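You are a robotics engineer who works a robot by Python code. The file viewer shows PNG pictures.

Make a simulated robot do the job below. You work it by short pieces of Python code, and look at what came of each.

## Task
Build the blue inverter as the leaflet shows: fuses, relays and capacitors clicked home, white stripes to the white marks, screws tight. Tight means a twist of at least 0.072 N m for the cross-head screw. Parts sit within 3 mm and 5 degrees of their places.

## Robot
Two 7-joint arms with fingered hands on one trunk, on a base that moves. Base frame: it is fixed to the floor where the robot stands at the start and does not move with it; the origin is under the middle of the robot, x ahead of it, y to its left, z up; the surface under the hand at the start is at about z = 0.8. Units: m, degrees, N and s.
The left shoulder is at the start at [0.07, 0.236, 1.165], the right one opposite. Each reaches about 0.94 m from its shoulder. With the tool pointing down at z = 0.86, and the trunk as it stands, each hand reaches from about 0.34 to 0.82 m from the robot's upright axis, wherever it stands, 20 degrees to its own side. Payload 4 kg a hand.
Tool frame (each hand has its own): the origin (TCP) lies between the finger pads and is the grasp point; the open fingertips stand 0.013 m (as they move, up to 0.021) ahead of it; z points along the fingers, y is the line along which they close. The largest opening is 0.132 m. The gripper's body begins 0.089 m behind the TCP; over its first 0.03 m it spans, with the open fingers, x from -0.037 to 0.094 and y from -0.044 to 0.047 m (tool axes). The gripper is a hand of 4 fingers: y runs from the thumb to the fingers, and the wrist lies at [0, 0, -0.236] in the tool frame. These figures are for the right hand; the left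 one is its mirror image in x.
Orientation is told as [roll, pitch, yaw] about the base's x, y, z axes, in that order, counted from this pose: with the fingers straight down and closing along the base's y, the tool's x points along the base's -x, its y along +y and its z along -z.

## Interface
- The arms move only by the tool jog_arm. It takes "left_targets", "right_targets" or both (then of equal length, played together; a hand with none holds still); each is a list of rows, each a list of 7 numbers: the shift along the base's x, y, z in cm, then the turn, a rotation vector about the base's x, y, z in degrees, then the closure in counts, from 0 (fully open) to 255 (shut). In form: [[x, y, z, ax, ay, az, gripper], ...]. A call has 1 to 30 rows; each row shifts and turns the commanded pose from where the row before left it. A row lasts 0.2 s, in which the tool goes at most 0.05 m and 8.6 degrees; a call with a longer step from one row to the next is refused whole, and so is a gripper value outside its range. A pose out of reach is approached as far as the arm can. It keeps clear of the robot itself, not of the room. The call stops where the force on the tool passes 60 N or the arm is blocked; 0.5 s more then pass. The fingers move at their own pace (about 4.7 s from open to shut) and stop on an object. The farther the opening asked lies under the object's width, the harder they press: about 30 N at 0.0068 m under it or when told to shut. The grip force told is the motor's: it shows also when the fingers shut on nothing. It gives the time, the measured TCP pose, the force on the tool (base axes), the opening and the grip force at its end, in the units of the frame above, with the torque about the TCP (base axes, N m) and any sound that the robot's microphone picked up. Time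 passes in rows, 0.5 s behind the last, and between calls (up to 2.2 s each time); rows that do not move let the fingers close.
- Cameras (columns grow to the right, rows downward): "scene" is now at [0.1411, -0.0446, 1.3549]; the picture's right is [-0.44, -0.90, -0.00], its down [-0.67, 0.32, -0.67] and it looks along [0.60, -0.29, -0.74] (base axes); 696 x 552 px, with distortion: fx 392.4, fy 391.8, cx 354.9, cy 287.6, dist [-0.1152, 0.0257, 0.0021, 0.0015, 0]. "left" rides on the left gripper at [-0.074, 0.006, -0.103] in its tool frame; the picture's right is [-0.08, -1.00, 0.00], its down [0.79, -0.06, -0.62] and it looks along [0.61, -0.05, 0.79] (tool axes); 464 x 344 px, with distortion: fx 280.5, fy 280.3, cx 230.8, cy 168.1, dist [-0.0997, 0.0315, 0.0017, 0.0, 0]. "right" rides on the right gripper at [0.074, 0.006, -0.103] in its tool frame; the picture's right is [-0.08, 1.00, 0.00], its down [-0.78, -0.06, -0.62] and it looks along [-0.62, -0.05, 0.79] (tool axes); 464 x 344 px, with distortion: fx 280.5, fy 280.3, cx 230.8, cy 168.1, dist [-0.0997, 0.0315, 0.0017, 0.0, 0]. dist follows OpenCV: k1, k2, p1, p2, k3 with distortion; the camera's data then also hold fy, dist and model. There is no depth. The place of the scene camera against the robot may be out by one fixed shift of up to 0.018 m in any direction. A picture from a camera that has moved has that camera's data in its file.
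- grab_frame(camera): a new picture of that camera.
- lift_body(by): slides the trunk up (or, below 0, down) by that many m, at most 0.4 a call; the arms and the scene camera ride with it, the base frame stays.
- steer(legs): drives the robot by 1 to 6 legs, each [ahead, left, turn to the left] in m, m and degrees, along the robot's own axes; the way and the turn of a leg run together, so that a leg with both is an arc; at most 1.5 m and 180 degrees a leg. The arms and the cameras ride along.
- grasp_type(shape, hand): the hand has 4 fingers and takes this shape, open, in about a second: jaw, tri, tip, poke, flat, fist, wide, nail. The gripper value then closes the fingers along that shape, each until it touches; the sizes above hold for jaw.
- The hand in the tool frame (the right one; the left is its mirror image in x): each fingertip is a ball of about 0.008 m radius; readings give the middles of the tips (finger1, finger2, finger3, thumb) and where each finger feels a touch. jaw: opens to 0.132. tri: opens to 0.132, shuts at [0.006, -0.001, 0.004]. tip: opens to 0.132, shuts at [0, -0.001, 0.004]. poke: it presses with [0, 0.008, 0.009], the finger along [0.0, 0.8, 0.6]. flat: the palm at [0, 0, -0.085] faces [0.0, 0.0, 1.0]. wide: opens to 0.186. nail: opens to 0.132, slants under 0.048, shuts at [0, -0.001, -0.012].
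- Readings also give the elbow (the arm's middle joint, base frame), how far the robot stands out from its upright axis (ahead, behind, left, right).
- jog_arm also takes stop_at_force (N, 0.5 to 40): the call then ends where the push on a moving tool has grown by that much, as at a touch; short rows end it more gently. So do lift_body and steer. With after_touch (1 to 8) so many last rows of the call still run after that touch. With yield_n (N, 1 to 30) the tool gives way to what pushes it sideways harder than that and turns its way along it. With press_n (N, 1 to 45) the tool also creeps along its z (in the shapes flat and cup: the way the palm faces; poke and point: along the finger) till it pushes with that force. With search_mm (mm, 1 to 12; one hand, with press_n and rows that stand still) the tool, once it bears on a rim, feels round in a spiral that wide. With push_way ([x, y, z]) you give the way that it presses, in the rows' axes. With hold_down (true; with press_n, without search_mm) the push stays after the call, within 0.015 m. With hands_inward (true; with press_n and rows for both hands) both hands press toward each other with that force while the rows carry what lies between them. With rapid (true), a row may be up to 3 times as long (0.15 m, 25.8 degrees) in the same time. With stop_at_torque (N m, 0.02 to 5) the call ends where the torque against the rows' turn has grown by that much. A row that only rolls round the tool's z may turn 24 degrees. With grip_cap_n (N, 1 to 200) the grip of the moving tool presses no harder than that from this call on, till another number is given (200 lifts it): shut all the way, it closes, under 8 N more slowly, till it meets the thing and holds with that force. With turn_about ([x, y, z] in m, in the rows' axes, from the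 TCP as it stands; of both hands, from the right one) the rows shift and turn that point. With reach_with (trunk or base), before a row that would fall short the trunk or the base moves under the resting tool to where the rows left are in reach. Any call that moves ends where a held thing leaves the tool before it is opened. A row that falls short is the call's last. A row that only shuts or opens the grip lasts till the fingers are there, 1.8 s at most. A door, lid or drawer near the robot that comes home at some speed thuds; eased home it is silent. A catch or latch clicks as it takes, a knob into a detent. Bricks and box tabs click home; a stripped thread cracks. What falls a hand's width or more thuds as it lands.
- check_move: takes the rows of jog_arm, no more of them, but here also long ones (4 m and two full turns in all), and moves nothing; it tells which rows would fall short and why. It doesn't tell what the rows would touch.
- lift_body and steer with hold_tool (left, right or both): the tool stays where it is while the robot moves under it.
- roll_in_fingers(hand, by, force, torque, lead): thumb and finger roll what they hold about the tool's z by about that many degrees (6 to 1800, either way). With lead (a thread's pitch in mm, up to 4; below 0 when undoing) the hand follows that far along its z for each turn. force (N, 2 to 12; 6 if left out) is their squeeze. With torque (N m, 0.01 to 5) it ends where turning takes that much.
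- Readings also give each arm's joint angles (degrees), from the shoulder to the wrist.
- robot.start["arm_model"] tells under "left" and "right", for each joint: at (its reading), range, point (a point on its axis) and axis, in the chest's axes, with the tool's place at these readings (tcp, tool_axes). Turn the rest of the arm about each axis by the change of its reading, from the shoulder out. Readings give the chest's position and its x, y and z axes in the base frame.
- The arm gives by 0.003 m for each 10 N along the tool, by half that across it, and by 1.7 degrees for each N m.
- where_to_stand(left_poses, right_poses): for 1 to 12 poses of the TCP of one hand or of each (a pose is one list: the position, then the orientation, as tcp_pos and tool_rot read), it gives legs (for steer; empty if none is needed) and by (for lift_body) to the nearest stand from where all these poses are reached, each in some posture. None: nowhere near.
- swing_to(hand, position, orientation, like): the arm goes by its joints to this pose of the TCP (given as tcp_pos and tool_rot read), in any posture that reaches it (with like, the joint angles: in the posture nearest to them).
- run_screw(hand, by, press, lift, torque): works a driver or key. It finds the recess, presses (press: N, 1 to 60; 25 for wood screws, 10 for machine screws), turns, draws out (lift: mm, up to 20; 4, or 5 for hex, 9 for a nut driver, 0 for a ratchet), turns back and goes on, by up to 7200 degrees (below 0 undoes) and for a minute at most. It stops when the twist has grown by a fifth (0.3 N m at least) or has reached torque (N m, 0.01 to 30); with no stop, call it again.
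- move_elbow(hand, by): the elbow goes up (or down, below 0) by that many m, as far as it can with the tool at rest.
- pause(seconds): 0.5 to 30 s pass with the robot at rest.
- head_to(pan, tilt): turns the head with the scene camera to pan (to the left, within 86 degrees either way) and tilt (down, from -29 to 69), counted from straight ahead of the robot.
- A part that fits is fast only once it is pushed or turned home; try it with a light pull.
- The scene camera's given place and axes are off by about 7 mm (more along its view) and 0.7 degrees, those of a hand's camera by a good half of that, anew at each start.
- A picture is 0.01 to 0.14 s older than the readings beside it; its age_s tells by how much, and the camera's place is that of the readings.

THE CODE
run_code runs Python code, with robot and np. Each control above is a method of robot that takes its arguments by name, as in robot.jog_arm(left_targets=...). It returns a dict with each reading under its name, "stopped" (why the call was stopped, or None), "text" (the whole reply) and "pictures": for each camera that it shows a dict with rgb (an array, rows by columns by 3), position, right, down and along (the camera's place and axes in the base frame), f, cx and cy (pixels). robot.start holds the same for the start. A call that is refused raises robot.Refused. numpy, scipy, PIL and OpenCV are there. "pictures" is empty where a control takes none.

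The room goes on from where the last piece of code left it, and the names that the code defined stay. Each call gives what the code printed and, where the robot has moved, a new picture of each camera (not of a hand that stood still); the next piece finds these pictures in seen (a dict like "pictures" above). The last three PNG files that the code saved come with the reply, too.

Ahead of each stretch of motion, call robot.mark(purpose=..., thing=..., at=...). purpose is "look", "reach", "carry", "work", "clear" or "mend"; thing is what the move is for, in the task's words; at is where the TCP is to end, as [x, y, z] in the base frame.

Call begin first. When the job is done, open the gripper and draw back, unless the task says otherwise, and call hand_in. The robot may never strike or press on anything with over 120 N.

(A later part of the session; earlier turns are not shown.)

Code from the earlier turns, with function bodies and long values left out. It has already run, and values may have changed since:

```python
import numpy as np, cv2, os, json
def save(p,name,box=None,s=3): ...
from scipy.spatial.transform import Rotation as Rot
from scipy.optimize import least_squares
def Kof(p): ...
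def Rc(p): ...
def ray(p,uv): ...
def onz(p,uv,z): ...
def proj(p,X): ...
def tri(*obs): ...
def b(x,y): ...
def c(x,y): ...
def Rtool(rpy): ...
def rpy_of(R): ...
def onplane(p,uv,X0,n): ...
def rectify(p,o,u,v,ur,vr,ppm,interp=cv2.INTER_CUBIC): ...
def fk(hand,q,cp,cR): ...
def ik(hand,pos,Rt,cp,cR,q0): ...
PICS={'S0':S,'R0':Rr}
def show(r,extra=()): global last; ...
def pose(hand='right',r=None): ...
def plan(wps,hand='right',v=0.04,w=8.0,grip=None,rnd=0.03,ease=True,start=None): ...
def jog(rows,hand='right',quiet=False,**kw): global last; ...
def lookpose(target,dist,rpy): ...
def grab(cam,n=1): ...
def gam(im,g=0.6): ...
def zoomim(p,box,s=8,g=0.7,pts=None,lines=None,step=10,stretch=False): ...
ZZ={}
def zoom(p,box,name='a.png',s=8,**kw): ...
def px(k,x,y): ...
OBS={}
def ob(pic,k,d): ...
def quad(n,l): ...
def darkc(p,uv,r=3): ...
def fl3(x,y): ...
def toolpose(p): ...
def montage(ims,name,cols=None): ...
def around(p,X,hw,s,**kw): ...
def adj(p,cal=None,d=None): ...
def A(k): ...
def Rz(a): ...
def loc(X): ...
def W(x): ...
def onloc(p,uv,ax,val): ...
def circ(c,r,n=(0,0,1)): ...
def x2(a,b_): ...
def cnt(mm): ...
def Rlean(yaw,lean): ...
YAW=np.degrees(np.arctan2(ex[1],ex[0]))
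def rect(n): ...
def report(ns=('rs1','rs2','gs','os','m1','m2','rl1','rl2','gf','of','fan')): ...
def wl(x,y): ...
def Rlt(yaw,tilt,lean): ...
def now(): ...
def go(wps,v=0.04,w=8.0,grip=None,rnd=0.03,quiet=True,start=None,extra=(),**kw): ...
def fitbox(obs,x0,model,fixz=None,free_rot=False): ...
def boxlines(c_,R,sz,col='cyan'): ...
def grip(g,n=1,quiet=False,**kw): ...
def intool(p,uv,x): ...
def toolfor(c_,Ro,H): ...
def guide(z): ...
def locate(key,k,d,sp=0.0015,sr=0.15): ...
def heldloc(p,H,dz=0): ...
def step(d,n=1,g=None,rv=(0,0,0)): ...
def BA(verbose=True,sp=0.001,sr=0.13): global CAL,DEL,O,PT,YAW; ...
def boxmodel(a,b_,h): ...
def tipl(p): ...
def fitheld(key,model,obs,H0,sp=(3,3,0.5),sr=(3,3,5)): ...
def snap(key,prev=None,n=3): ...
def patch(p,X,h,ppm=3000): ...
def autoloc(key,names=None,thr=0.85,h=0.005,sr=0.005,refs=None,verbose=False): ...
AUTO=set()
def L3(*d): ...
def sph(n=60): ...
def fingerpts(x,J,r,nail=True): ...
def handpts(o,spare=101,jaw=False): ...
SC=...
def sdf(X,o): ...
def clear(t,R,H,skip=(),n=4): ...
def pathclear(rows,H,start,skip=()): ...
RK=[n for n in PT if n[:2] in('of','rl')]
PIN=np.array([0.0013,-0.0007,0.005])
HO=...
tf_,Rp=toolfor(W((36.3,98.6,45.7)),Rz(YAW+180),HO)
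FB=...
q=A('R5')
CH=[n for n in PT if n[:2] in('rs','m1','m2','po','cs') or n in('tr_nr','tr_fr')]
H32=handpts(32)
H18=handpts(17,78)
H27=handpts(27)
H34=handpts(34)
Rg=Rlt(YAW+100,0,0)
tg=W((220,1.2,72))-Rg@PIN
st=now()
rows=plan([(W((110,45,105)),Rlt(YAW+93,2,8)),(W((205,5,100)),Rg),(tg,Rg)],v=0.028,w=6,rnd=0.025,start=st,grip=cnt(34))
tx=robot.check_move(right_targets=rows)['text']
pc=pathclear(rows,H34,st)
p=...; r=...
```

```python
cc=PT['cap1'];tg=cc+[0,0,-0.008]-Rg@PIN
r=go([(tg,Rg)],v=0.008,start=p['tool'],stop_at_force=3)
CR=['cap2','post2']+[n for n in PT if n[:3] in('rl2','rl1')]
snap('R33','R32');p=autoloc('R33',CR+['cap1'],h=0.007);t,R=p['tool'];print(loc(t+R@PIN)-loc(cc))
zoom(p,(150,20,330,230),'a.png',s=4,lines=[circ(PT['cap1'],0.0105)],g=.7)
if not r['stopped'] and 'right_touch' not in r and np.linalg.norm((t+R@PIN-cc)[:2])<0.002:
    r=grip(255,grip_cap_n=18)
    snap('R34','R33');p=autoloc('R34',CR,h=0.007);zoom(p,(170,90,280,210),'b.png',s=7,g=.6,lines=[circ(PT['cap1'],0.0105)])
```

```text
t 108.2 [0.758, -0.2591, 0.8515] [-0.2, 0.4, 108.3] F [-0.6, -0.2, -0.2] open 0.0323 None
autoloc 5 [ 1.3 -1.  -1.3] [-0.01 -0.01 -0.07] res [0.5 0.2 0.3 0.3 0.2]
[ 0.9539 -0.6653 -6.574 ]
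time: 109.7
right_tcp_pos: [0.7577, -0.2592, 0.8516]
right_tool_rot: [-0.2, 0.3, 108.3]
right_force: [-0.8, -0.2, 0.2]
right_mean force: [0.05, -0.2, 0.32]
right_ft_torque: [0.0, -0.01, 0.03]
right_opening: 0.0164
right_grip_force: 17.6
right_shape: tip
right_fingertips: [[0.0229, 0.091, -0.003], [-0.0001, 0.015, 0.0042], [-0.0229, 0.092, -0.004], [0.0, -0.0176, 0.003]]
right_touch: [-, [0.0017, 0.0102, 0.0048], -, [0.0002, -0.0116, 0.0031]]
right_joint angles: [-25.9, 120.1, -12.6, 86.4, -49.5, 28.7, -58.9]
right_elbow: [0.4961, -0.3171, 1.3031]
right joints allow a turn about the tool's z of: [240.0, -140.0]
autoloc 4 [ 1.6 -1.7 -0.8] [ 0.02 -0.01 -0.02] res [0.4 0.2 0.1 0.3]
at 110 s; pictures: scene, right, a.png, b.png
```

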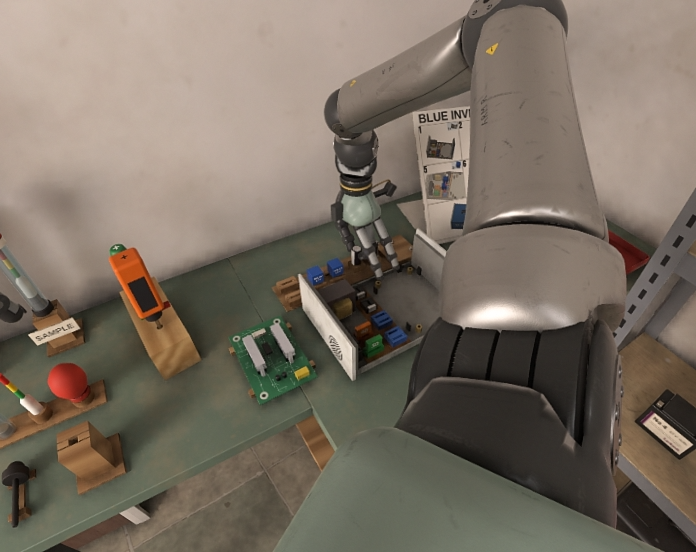

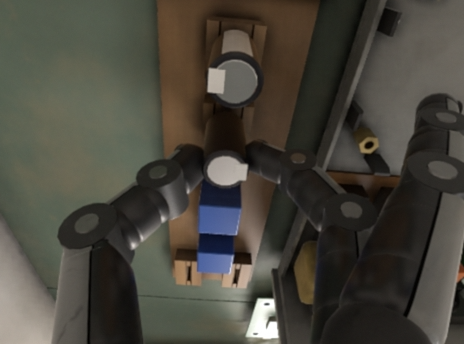

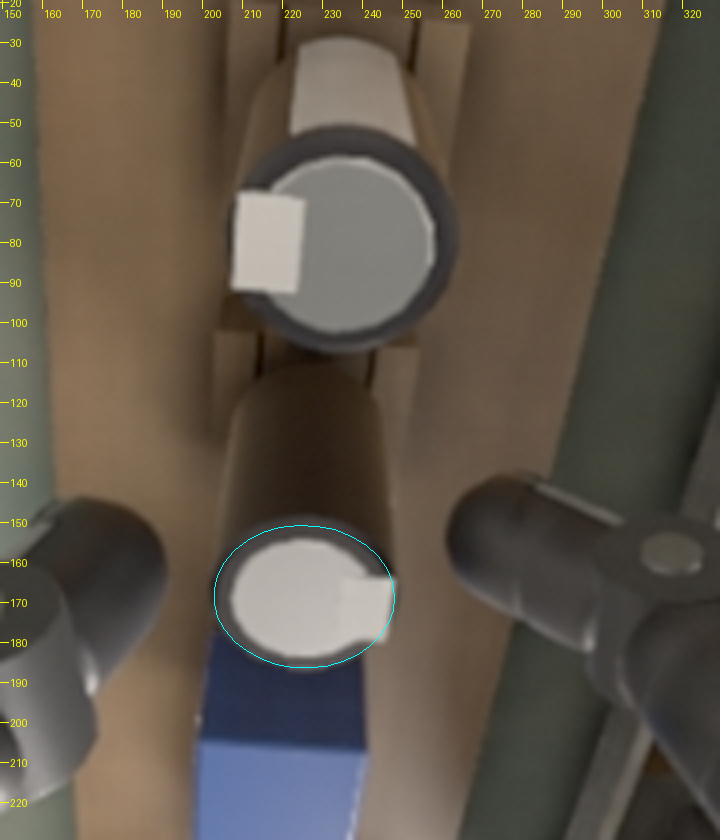

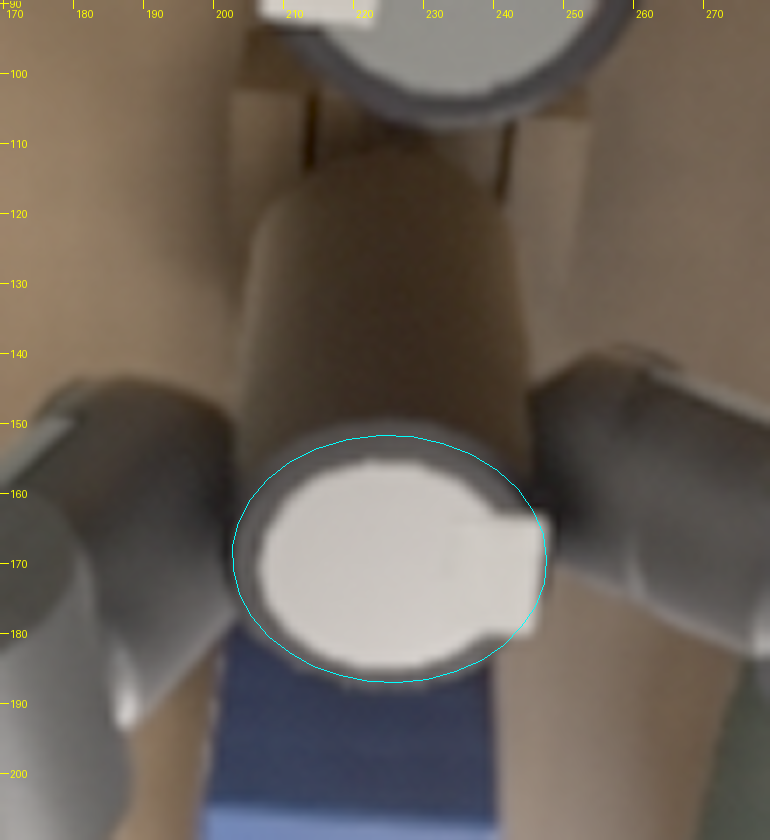

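```python
p=A('R33');t,R=p['tool'];H0=(R.T@(cc-t),R.T@Rz(YAW))
robot.mark(purpose='carry',thing='first capacitor',at=list(W((135.6,49.2,60))))
r=jog(step((0,0,4))+step((0,0,9))+step((0,0,11))+step(L3(-10,0,10))+step(L3(-14,4,5)),quiet=True)
snap('R35','R33',n=4);zoom(PICS['R35'],(140,0,280,210),'a.png',s=6,g=.55)
PICS['S35']=grab('scene',3);around(PICS['S35'],pose()[0]-[0,0,0.03],30,12).save('b.png')
```

```text
t 111.2 [0.7329, -0.2584, 0.8906] [-0.2, 0.4, 108.3] F [0.0, 0.1, -0.4] open 0.0164 None
at 111 s; pictures: scene, right, a.png, b.png
```

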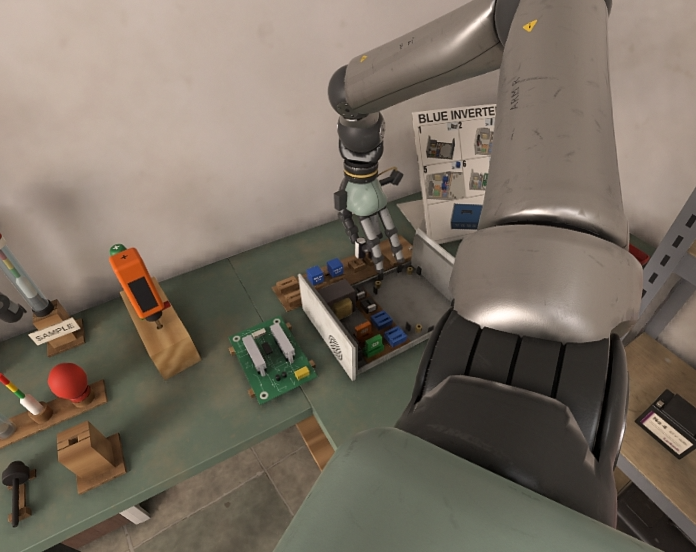

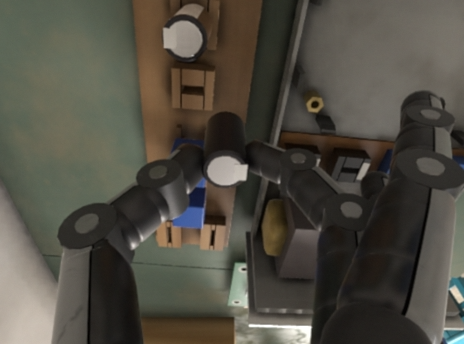

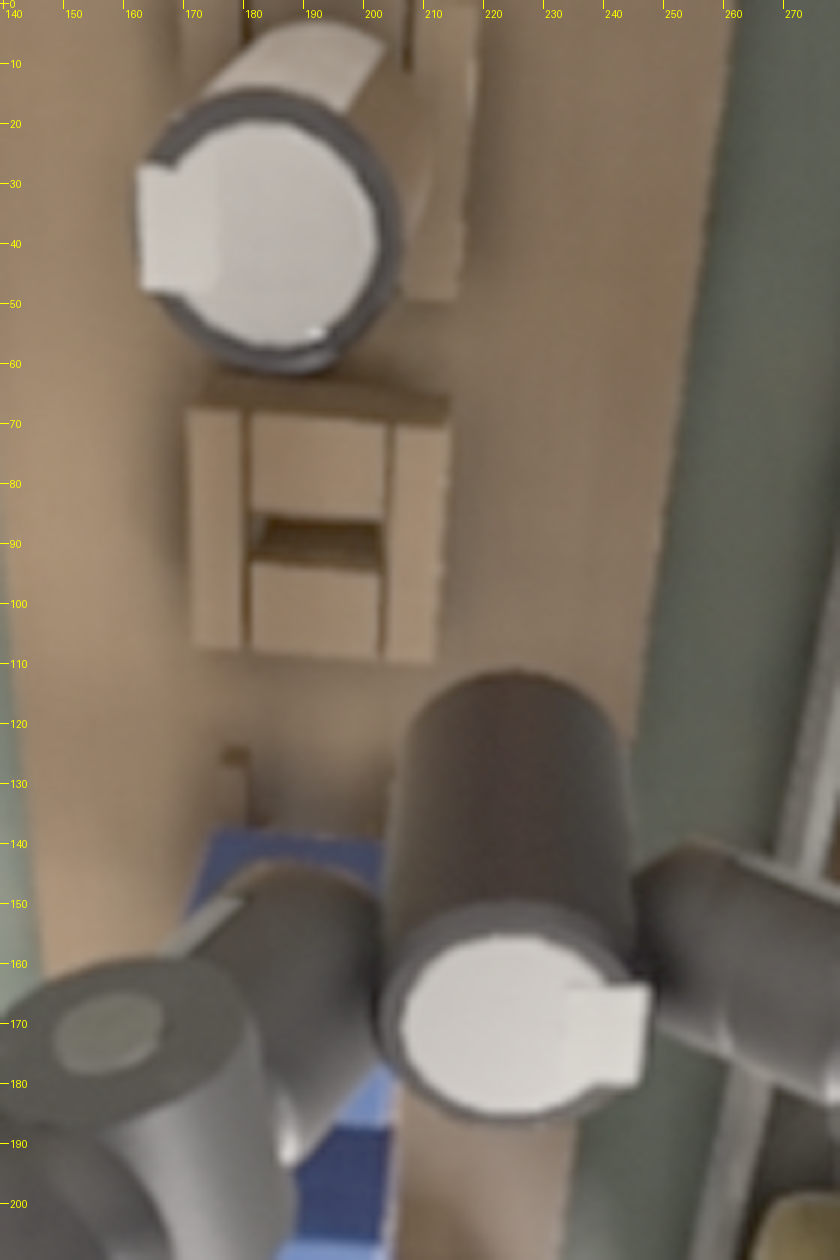

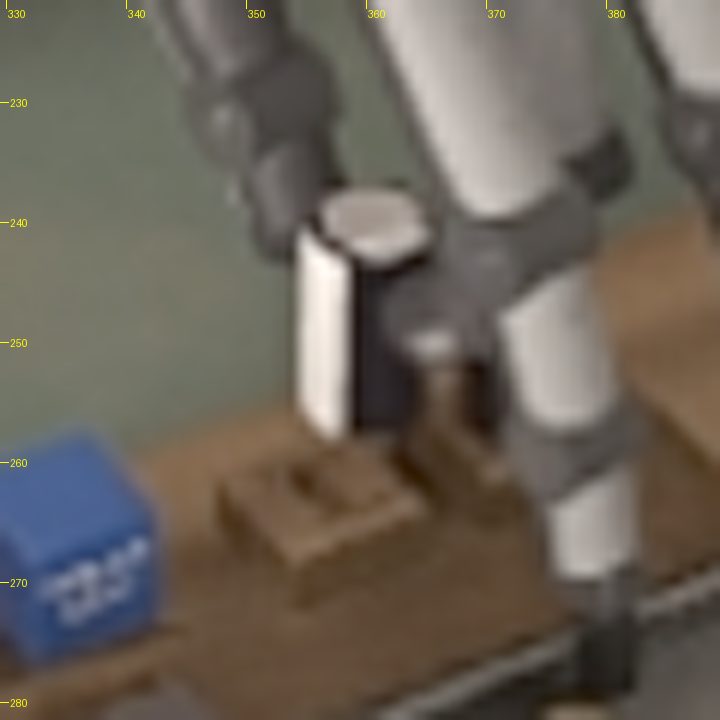

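```python
p=A('R33');print(onloc(p,(225.6,110.8),1,1.2-10.2))
q=autoloc('R35',CR,h=0.007);print('holder',np.array([onloc(q,px('a',*xy),2,13.5) for xy in [(186,408),(452,427),(435,665),(192,647)]]))
def capmodel(ang,h=39): return dict(c=(0,0,0),nr=(-10.3,-4.7,0.3),nl=(-10.3,4.7,0.3),b=(10.5*np.cos(np.radians(ang)),10.5*np.sin(np.radians(ang)),-h))
HC=fitheld('R35',capmodel(-75.5),dict(c=(224.7,170.3),nr=(248,163.8),nl=(245.8,180.3),b=(225.4,111.2)),H0,sp=(1.5,3,0.7),sr=(3,0.7,3))
tf_,Rp=toolfor(W((135.6,49.2,23.8+39)),Rz(YAW),HC);print(loc(tf_),rpy_of(Rp),clear(tf_,Rp,H18))
tp=tf_+[0,0,0.017];st=q['tool']
rows=plan([(W((150,38,90)),Rp),(tp,Rp)],v=0.015,w=4,rnd=0.01,start=st)
r=jog(rows,quiet=True)
snap('R36',n=4);p=autoloc('R36');heldloc(p,HC,39);t,R=p['tool']
def caplines(c_,Ro,col='cyan'): return [(circ(c_,0.0105,Ro[:,2]),col),(circ(c_-Ro[:,2]*0.039,0.0105,Ro[:,2]),col)]
zoom(p,(170,20,400,210),'a.png',s=6,lines=caplines(t+R@HC[0],R@HC[1]),pts=[PT[n] for n in CH],g=.55)
```

```text
[221.4877  -9.      12.3765]
autoloc 4 [ 0.7  0.2 -0.5] [-0.11  0.02  0.01] res [0.3 0.5 0.7 0.1]
holder [[234.6138 -13.0561  13.5   ]
 [205.7818 -13.4676  13.5   ]
 [205.9754  15.1487  13.5   ]
 [234.6192  15.4104  13.5   ]]
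held fit [ 0.1 -0.4 -0.4 -2.3  0.2 -1.4] res [ 0.  -0.3 -0.   0.4  0.  -0.4 -0.   0.2]
[135.3479  49.7841  60.769 ] [ -2.3613   0.0862 107.1678] [(16.0, 'th', 'trafo'), (19.2, 'f2', 'trafo'), (19.8, 'f3', 'ofuse'), (20.2, 'f3', 'rs')]
t 113.1 [0.667, -0.2239, 0.8783] [-2.1, 0.0, 107.0] F [0.1, 0.3, -0.3] open 0.0164 None
autoloc 12 [ 0.3  0.6 -0.4] [ 0.03 -0.02  0.04] res [0.5 0.1 0.4 0.1 0.3 0.3 0.5 1.4 0.1 0.4 0.2 0.7]
held top [134.1  49.5  80. ] bottom [133.9  49.4  41. ] rot [-0.1  0.2  0.2]
at 113 s; pictures: scene, right, a.png
```

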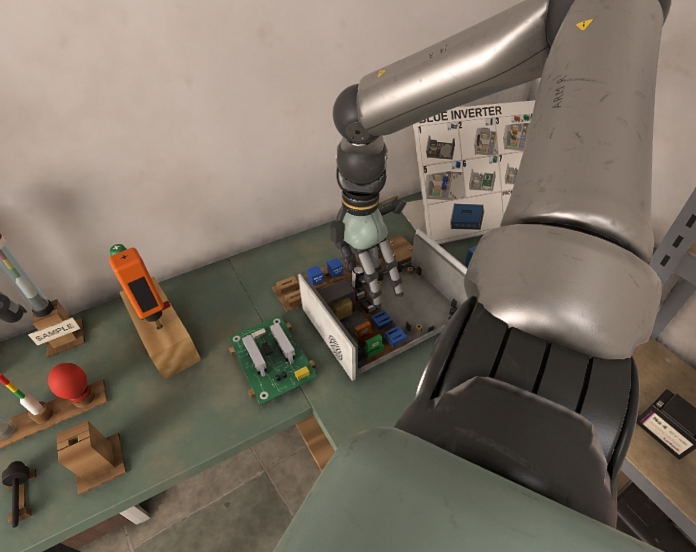

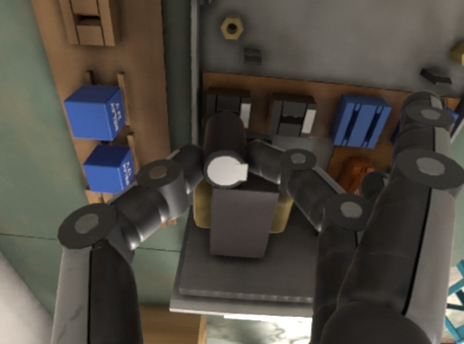

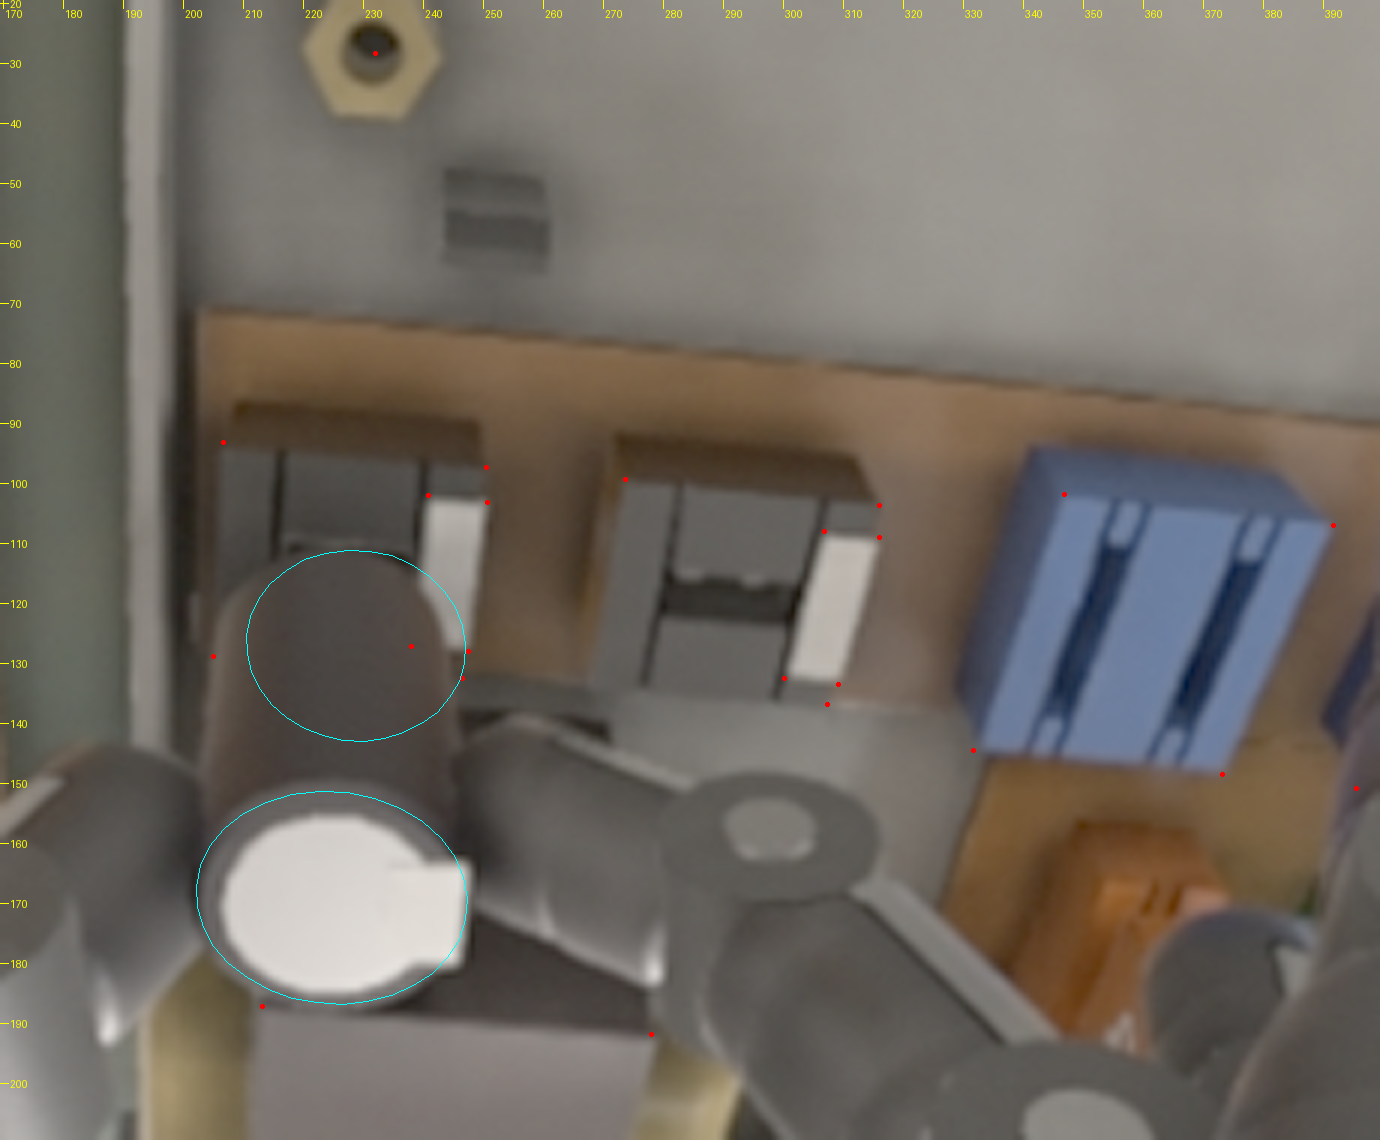

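```python
def fitcap(key,top,mark,bu,bv,H0,sp=(1.5,3,0.7),sr=(4,0.7,3),h=39.5):
    p=adj(PICS[key]);t,R=p['tool'];M=capmodel(0)
    def T(x): return H0[0]+x[:3]/1000,Rot.from_rotvec(np.radians(x[3:])).as_matrix()@H0[1]
    def f(x):
        c_,Ro=T(x);c_=t+R@c_;Ro=R@Ro;e=proj(p,circ(c_-Ro[:,2]*h/1000,0.0105,Ro[:,2]))
        return np.r_[np.r_[proj(p,c_)-top,np.concatenate([proj(p,c_+Ro@np.array(M[k])/1000)-uv for k,uv in mark.items()]),(e[:,0].min()+e[:,0].max())/2-bu,e[:,1].min()-bv]/0.4,x[:3]/sp,x[3:]/sr]
    s=least_squares(f,np.zeros(6));print('cap fit',s.x.round(1),(s.fun[:-6]*.4).round(1));return T(s.x)
HC=fitcap('R35',(224.7,170.3),dict(nr=(248,163.8),nl=(245.8,180.3)),225.0,111.2,H0)
heldloc(p,HC,39.5)
print('slot',onloc(p,(227.5,96),2,23.8),onloc(p,(291,119.5),2,23.8),onloc(p,(291,116.3),2,23.8),onloc(p,(290,122.5),2,23.8))
t1,Rp=toolfor(W((135.5,49.2,23.8+39.5+12)),Rz(YAW),HC);print(rpy_of(Rp))
r=go([(t1,Rp),(t1-[0,0,0.012],Rp)],v=0.002,w=1.2,rnd=0.001,start=p['tool'],stop_at_force=6,quiet=False)
snap('R37');p=autoloc('R37');heldloc(p,HC,39.5);t,R=p['tool']
zoom(p,(170,60,330,210),'a.png',s=6,lines=caplines(t+R@HC[0],R@HC[1]),pts=[PT[n] for n in CH],g=.55)
```

```text
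cap fit [-0.  -0.4 -0.5  1.   0.2 -0.4] [ 0.   0.   0.1  0.3 -0.2 -0.5  0.1  0.2]
held top [134.1  49.6  80.1] bottom [136.1  50.   40.6] rot [ 0.6 -2.9 -0.8]
slot [136.3426  37.6612  23.8   ] [95.5039 49.4901 23.8   ] [95.9546 47.2752 23.8   ] [95.7033 51.663  23.8   ]
[  0.8712   0.1411 108.1559]
time: 115.5
right_tcp_pos: [0.6694, -0.2229, 0.8687]
right_tool_rot: [0.7, 0.0, 107.8]
right_force: [0.2, 0.9, 2.0]
right_ft_torque: [-0.01, 0.02, -0.03]
right_opening: 0.0165
right_grip_force: 17.8
right_shape: tip
right_fingertips: [[0.0231, 0.086, 0.0006], [-0.0001, 0.015, 0.0042], [-0.023, 0.078, 0.0034], [0.0, -0.0176, 0.003]]
right_touch: [-, [0.0003, 0.0097, 0.0053], -, [-0.0003, -0.0118, 0.0026]]
right_joint angles: [-5.1, 119.9, -22.7, 108.4, -54.6, 20.1, -49.6]
right_elbow: [0.4539, -0.3573, 1.326]
right joints allow a turn about the tool's z of: [230.0, -140.0]
stopped in row 9 (right hand): the force on the tool changed by as much as was asked; the commanded pose now lies on the row's line, as far along as the tool got
autoloc 13 [-0.9  0.1 -0.2] [0.04 0.01 0.08] res [1.  0.5 0.3 0.3 0.4 0.2 0.2 0.2 0.7 3.5 0.2 0.3 0.3]
held top [136.5  48.8  69.3] bottom [136.8  49.   29.8] rot [ 0.3 -0.3 -0.1]
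at 115 s; pictures: scene, right, a.png
```

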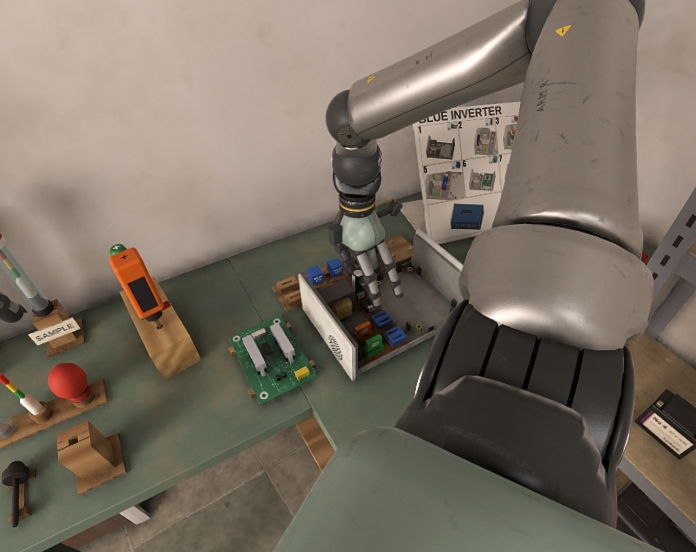

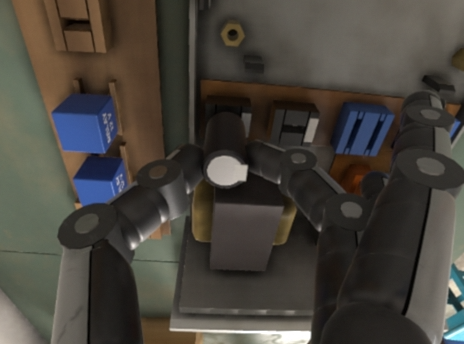

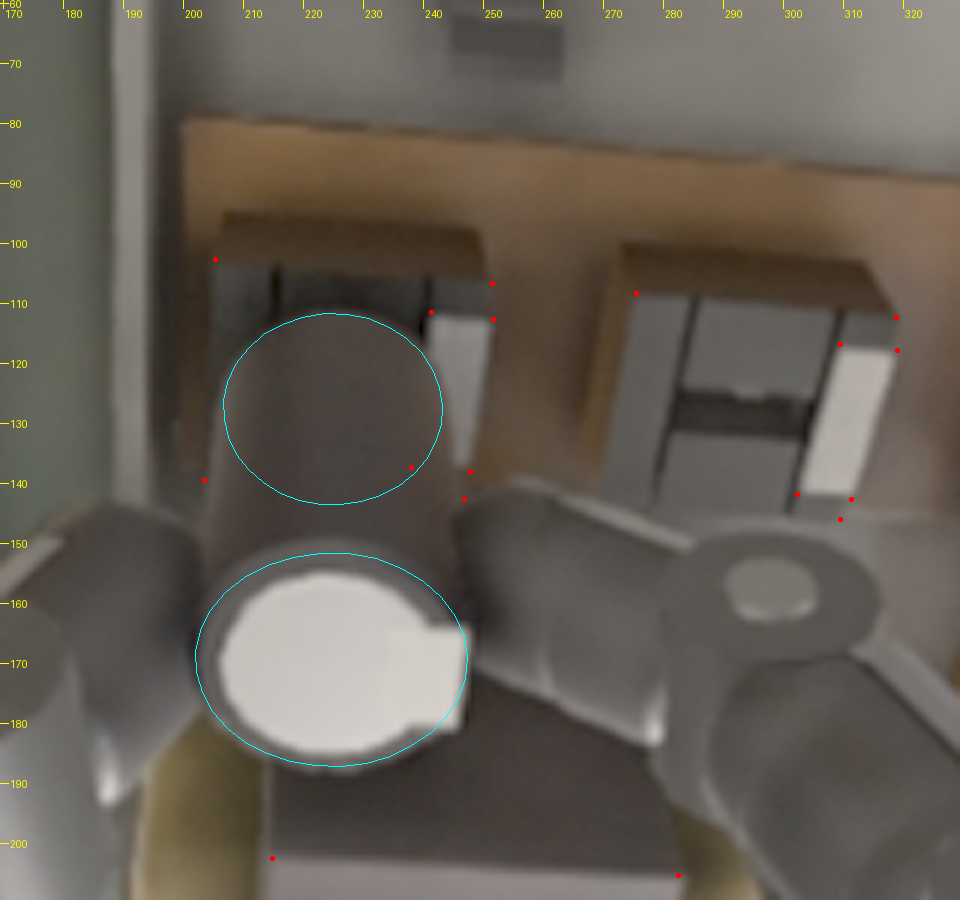

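```python
robot.mark(purpose='work',thing='click the first capacitor home',at=list(tf_))
r=jog(step(L3(-0.9,0.3,0))+step((0,0,-5),3),stop_at_force=8)
snap('R38');p=autoloc('R38');heldloc(p,HC,39.5);t,R=p['tool']
zoom(p,(170,60,330,210),'a.png',s=6,lines=caplines(t+R@HC[0],R@HC[1]),pts=[PT[n] for n in CH],g=.55)
```

```text
time: 116.7
right_tcp_pos: [0.669, -0.2222, 0.8659]
right_tool_rot: [0.7, 0.1, 107.8]
right_force: [0.1, -0.8, 7.9]
right_ft_torque: [0.02, 0.03, -0.02]
right_opening: 0.017
right_grip_force: 17.6
right_shape: tip
right_fingertips: [[0.0231, 0.086, 0.0006], [-0.0001, 0.015, 0.0042], [-0.023, 0.078, 0.0034], [0.0, -0.0176, 0.003]]
right_touch: [-, [0.0018, 0.0106, 0.005], -, [0.0003, -0.0109, 0.0031]]
right_joint angles: [-5.6, 119.6, -22.3, 108.4, -54.5, 19.7, -49.3]
right_elbow: [0.4539, -0.3545, 1.3235]
right joints allow a turn about the tool's z of: [230.0, -140.0]
autoloc 13 [-0.7  1.5 -1. ] [0.06 0.01 0.07] res [1.3 0.3 0.6 0.3 0.4 0.2 0.2 0.3 0.7 3.9 0.2 0.8 0.3]
held top [136.2  50.8  67.4] bottom [136.5  50.9  27.9] rot [ 0.2 -0.3 -0.2]
at 117 s; pictures: scene, a.png
```

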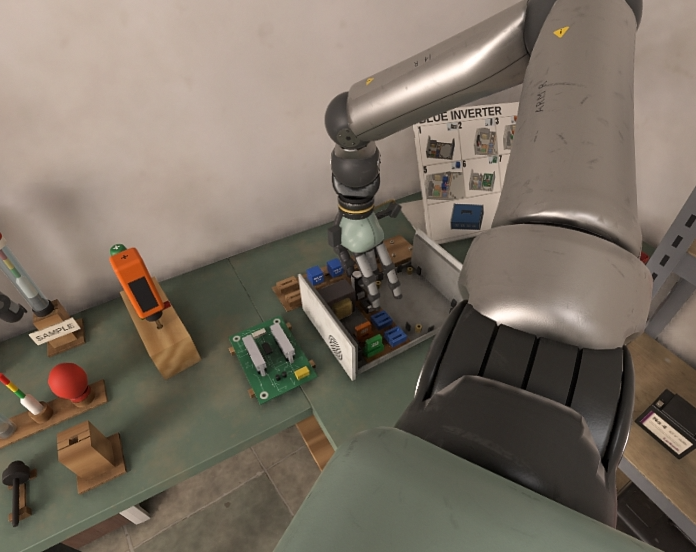

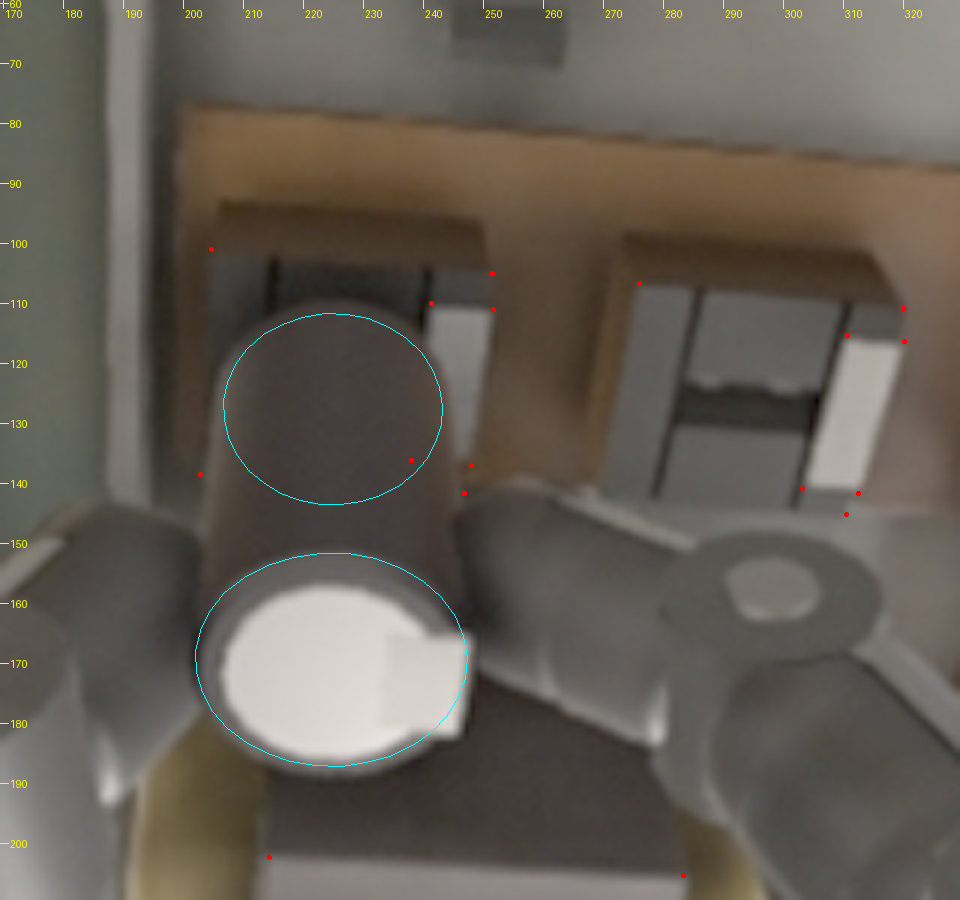

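```python
r=jog(step(L3(-0.2,-1.6,0),2)+step((0,0,0),6),press_n=18,push_way=[0,0,-1])
snap('R39');p=autoloc('R39');heldloc(p,HC,39.5);t,R=p['tool']
zoom(p,(170,60,330,210),'a.png',s=6,lines=caplines(t+R@HC[0],R@HC[1])+caplines(W((135.7,49.2,63.3)),np.eye(3),'yellow'),pts=[PT[n] for n in CH],g=.55)
```

```text
time: 118.5
right_tcp_pos: [0.6694, -0.2246, 0.8604]
right_tool_rot: [0.4, 0.1, 107.9]
right_force: [-1.3, 1.7, 18.0]
right_mean force: [-0.51, 0.98, 14.8]
right_ft_torque: [-0.05, 0.02, -0.07]
right_opening: 0.0177
right_grip_force: 18.0
right_shape: tip
right_fingertips: [[0.0231, 0.086, 0.0006], [-0.0001, 0.015, 0.0042], [-0.023, 0.078, 0.0034], [-0.0006, -0.0171, 0.0029]]
right_touch: [-, [0.001, 0.0115, 0.0047], -, [-0.0001, -0.0112, 0.0034]]
right_joint angles: [-6.2, 119.0, -22.4, 107.9, -54.1, 19.2, -49.7]
right_elbow: [0.4579, -0.3546, 1.3216]
right joints allow a turn about the tool's z of: [230.0, -140.0]
heard: snap
autoloc 10 [-0.4  0.3 -1.4] [ 0.02 -0.    0.04] res [0.4 0.5 0.5 0.2 0.2 0.3 0.4 0.3 0.3 0.9]
held top [136.7  49.6  61.9] bottom [136.9  49.7  22.4] rot [ 0.1 -0.4 -0.2]
at 119 s; pictures: scene, right, a.png
```

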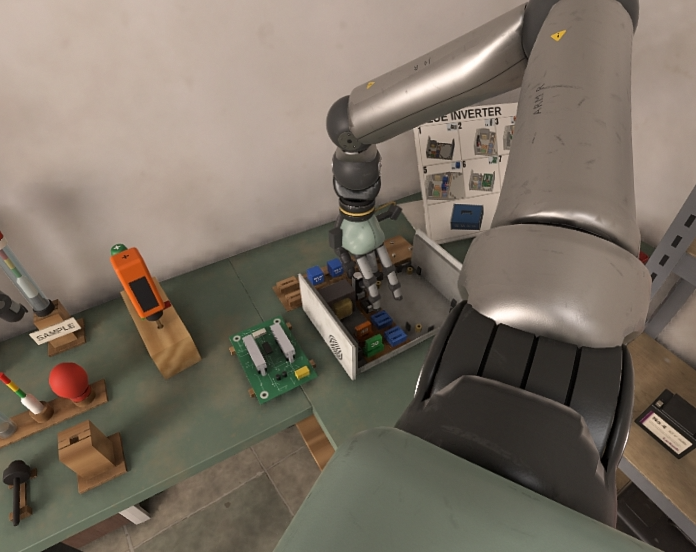

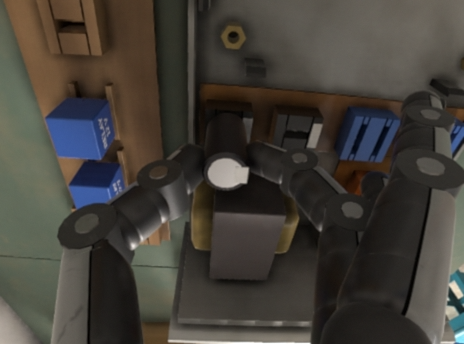

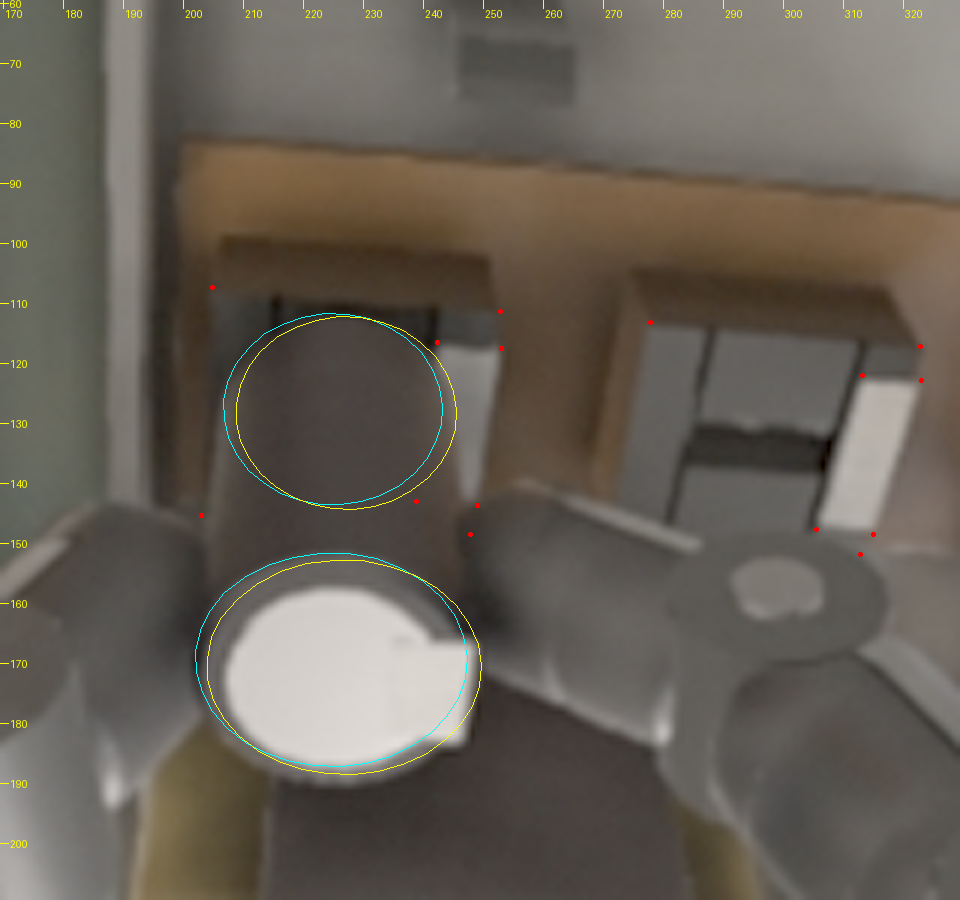

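```python
robot.mark(purpose='work',thing='light pull on the first capacitor',at=list(tf_))
r=jog(step((0,0,0),5),quiet=True,press_n=3,push_way=[0,0,1]);print(r.get('right_mean force'),r.get('heard'))
SC.pop('cap1');SC['capA']=((135.7,49.2),10.6,64);SC['cap2']=((220,-41),10.6,53)
for yw in (36,40,44,48):
    R=Rlt(YAW+yw,0,0);t=W((220,-41,45))-R@PIN;R2=Rlt(YAW+yw+180,0,0);t2=W((95.6,49.2,55))-R2@PIN
    print(yw,clear(t,R,H32,('cap2',),1),clear(t,R,H18,('cap2',),1),clear(t2,R2,H27,(),2),clear(t2,R2,H18,(),1))
if r['right_force'][2]<-1.2 and r['right_tcp_pos'][2]<0.866:
    robot.mark(purpose='clear',thing='first capacitor',at=list(tf_+[0,0,0.03]))
    r=jog(step((0,0,-0.7),1,g=cnt(33)),quiet=True)
    Rg=Rlt(YAW+42,0,0);tg=W((220,-41,72))-Rg@PIN
    st=now();rows=plan([(st[0]+[0,0,0.035],st[1]),(W((210,-33,100)),Rlt(YAW+46,0,0)),(tg,Rg)],v=0.022,w=8,rnd=0.012,start=st)
    tx=robot.check_move(right_targets=rows)['text'];pc=pathclear(rows,H32,st);print(len(rows),tx,pc)
    if tx.startswith('every') and pc[0][0]>3 and r['right_opening']>0.027:
        robot.mark(purpose='reach',thing='second capacitor',at=list(W((220,-41,50))))
        r=jog(rows,quiet=True);snap('R40',n=4);p=autoloc('R40',CR+['sc1','post3'],verbose=True,h=0.007)
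        zoom(p,(100,30,400,260),'a.png',s=4.5,pts=[PT[n] for n in CR],lines=[circ(PT['cap2'],0.0105)],g=.7)
```

```text
t 119.8 [0.6684, -0.2241, 0.8645] [0.7, 0.0, 107.8] F [0.1, 0.7, -6.4] open 0.0164 None
[0.31, 1.27, -1.77] None
36 [(-0.2, 'f1', 'capA')] [(8.9, 'f3', 'rl2')] [(10.2, 'th', 'coil'), (12.9, 'th', 'trafo')] [(10.9, 'th', 'coil')]
40 [(4.9, 'f1', 'capA')] [(13.5, 'f3', 'rl2')] [(11.5, 'th', 'coil'), (12.2, 'f2', 'capA')] [(11.8, 'th', 'coil')]
44 [(10.8, 'f3', 'capA')] [(17.3, 'f1', 'rimf')] [(10.2, 'f2', 'capA'), (12.9, 'th', 'coil')] [(10.0, 'f2', 'capA')]
48 [(3.8, 'f3', 'capA')] [(18.0, 'f1', 'rimf')] [(8.0, 'f2', 'capA'), (14.5, 'th', 'coil')] [(8.1, 'f2', 'capA')]
t 121.5 [0.6684, -0.2239, 0.8648] [0.7, 0.0, 107.9] F [0.3, 0.7, 0.2] open 0.0321 None
12 every row is in reach
right fingertips at the last pose, as now bent (base frame): [[0.675, -0.255, 0.884], [0.746, -0.284, 0.87], [0.702, -0.217, 0.888], [0.786, -0.318, 0.872]] [(6.1, 'th', 'capA', 0), (15.1, 'th', 'cap2', 11), (17.9, 'th', 'cap2', 10), (18.8, 'f2', 'capA', 1)]
t 124.4 [0.7661, -0.2996, 0.8752] [0.0, 0.1, 50.0] F [-0.2, -0.8, -1.6] open 0.0321 None
post2 R4 0.92 -2.0 0.3
too few ['post2']
at 124 s; pictures: scene, right, a.png
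```

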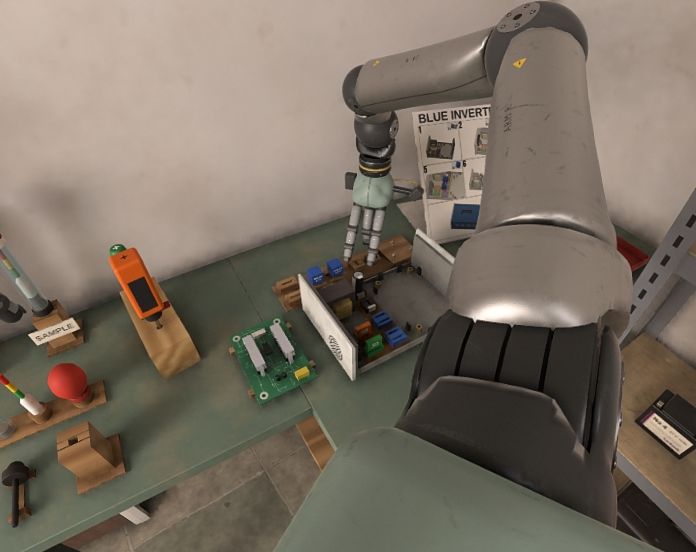

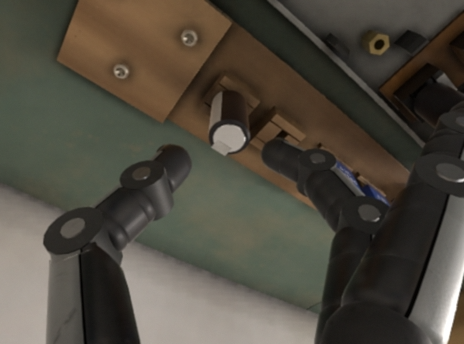

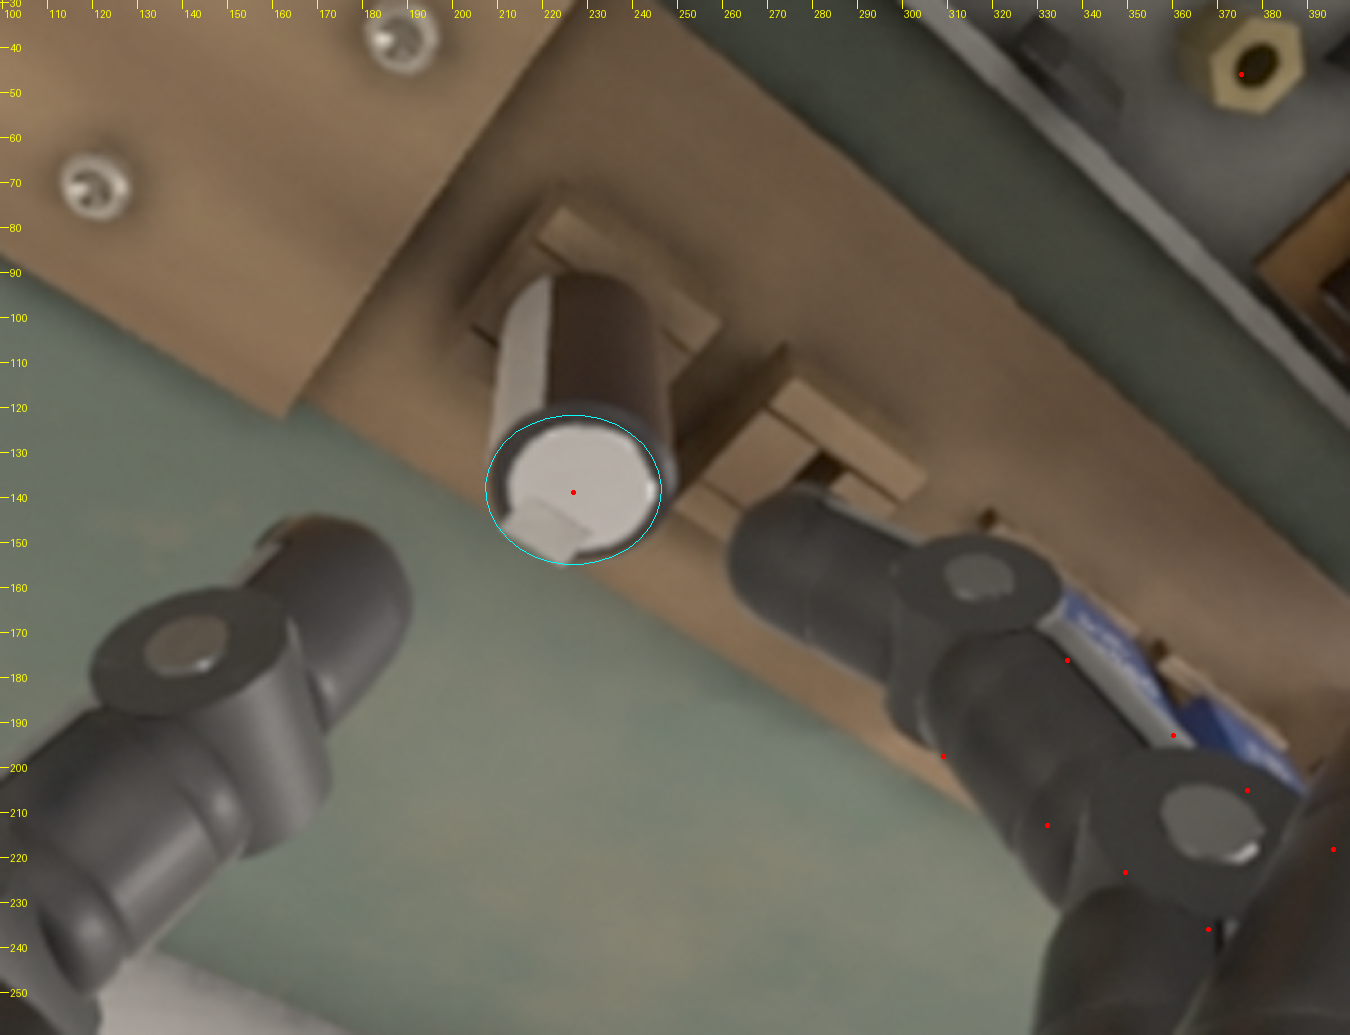

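```python
p=locate('R40','a',{'cap2':(582,488),'post2':(1257,65)});ob('R40','a',{'sc1':(402,38),'sc2':(95,187)})
cc=PT['cap2'];Rg=Rlt(YAW+43.5,0,0);tg=cc+[0,0,-0.0085]-Rg@PIN
r=go([(tg,Rg)],v=0.008,start=p['tool'],stop_at_force=3)
snap('R41','R40');p=autoloc('R41',['cap2','post2','sc1','sc2'],h=0.007,verbose=True);t,R=p['tool'];print(loc(t+R@PIN)-loc(cc))
H0=(R.T@(cc-t),R.T@Rz(YAW+180))
if not r['stopped'] and 'right_touch' not in r and np.linalg.norm((t+R@PIN-cc)[:2])<0.002:
    r=grip(255,grip_cap_n=18)
    snap('R42','R41')
    robot.mark(purpose='carry',thing='second capacitor',at=list(W((95.6,49.2,60))))
    r=jog(step((0,0,4))+step((0,0,10))+step((0,0,14))+step(L3(-3,0,12)),quiet=True)
    p=snap('R43','R41',n=4);t,R=p['tool']
    montage([zoomim(PICS['R42'],(180,95,275,200),7,g=.6),zoomim(p,(180,95,275,200),7,g=.6,lines=caplines(t+R@H0[0],R@H0[1]))],'a.png')
```

```text
locate [ 1.7  0.2 -1. ] [ 0.01 -0.02 -0.03] res [-0.1  0.1  0.  -0.1]
t 126.2 [0.7636, -0.2997, 0.8491] [-0.1, 0.1, 52.1] F [-0.6, -1.1, 0.6] open 0.0321 None
cap2 R40 0.93 -0.6 0.4
post2 R40 0.98 -0.5 0.4
sc1 R40 0.95 -0.5 0.4
sc2 R40 0.93 -0.4 0.4
autoloc 4 [ 1.3 -0.3 -0.4] [ 0.01  0.01 -0.03] res [0.1 0.1 0.1 0.1]
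[-1.2086 -0.1632 -8.465 ]
time: 127.7
right_tcp_pos: [0.7636, -0.2996, 0.849]
right_tool_rot: [-0.1, 0.1, 52.1]
right_force: [0.5, 0.4, -0.4]
right_mean force: [-0.04, -0.06, 0.05]
right_ft_torque: [0.01, -0.01, -0.01]
right_opening: 0.0165
right_grip_force: 17.5
right_shape: tip
right_fingertips: [[0.0227, 0.0898, -0.002], [0.0001, 0.0144, 0.0051], [-0.0232, 0.0916, -0.0036], [0.0, -0.0174, 0.0028]]
right_touch: [-, [0.0002, 0.0102, 0.0047], -, [0.0002, -0.0119, 0.0034]]
right_joint angles: [-22.9, 112.7, -9.6, 79.5, -59.6, 26.2, -14.1]
right_elbow: [0.4914, -0.3474, 1.2725]
right joints allow a turn about the tool's z of: [200.0, -210.0]
t 128.9 [0.7606, -0.2992, 0.8895] [-0.1, 0.2, 52.1] F [-0.1, 0.3, -0.2] open 0.0165 None
at 129 s; pictures: scene, right, a.png
```

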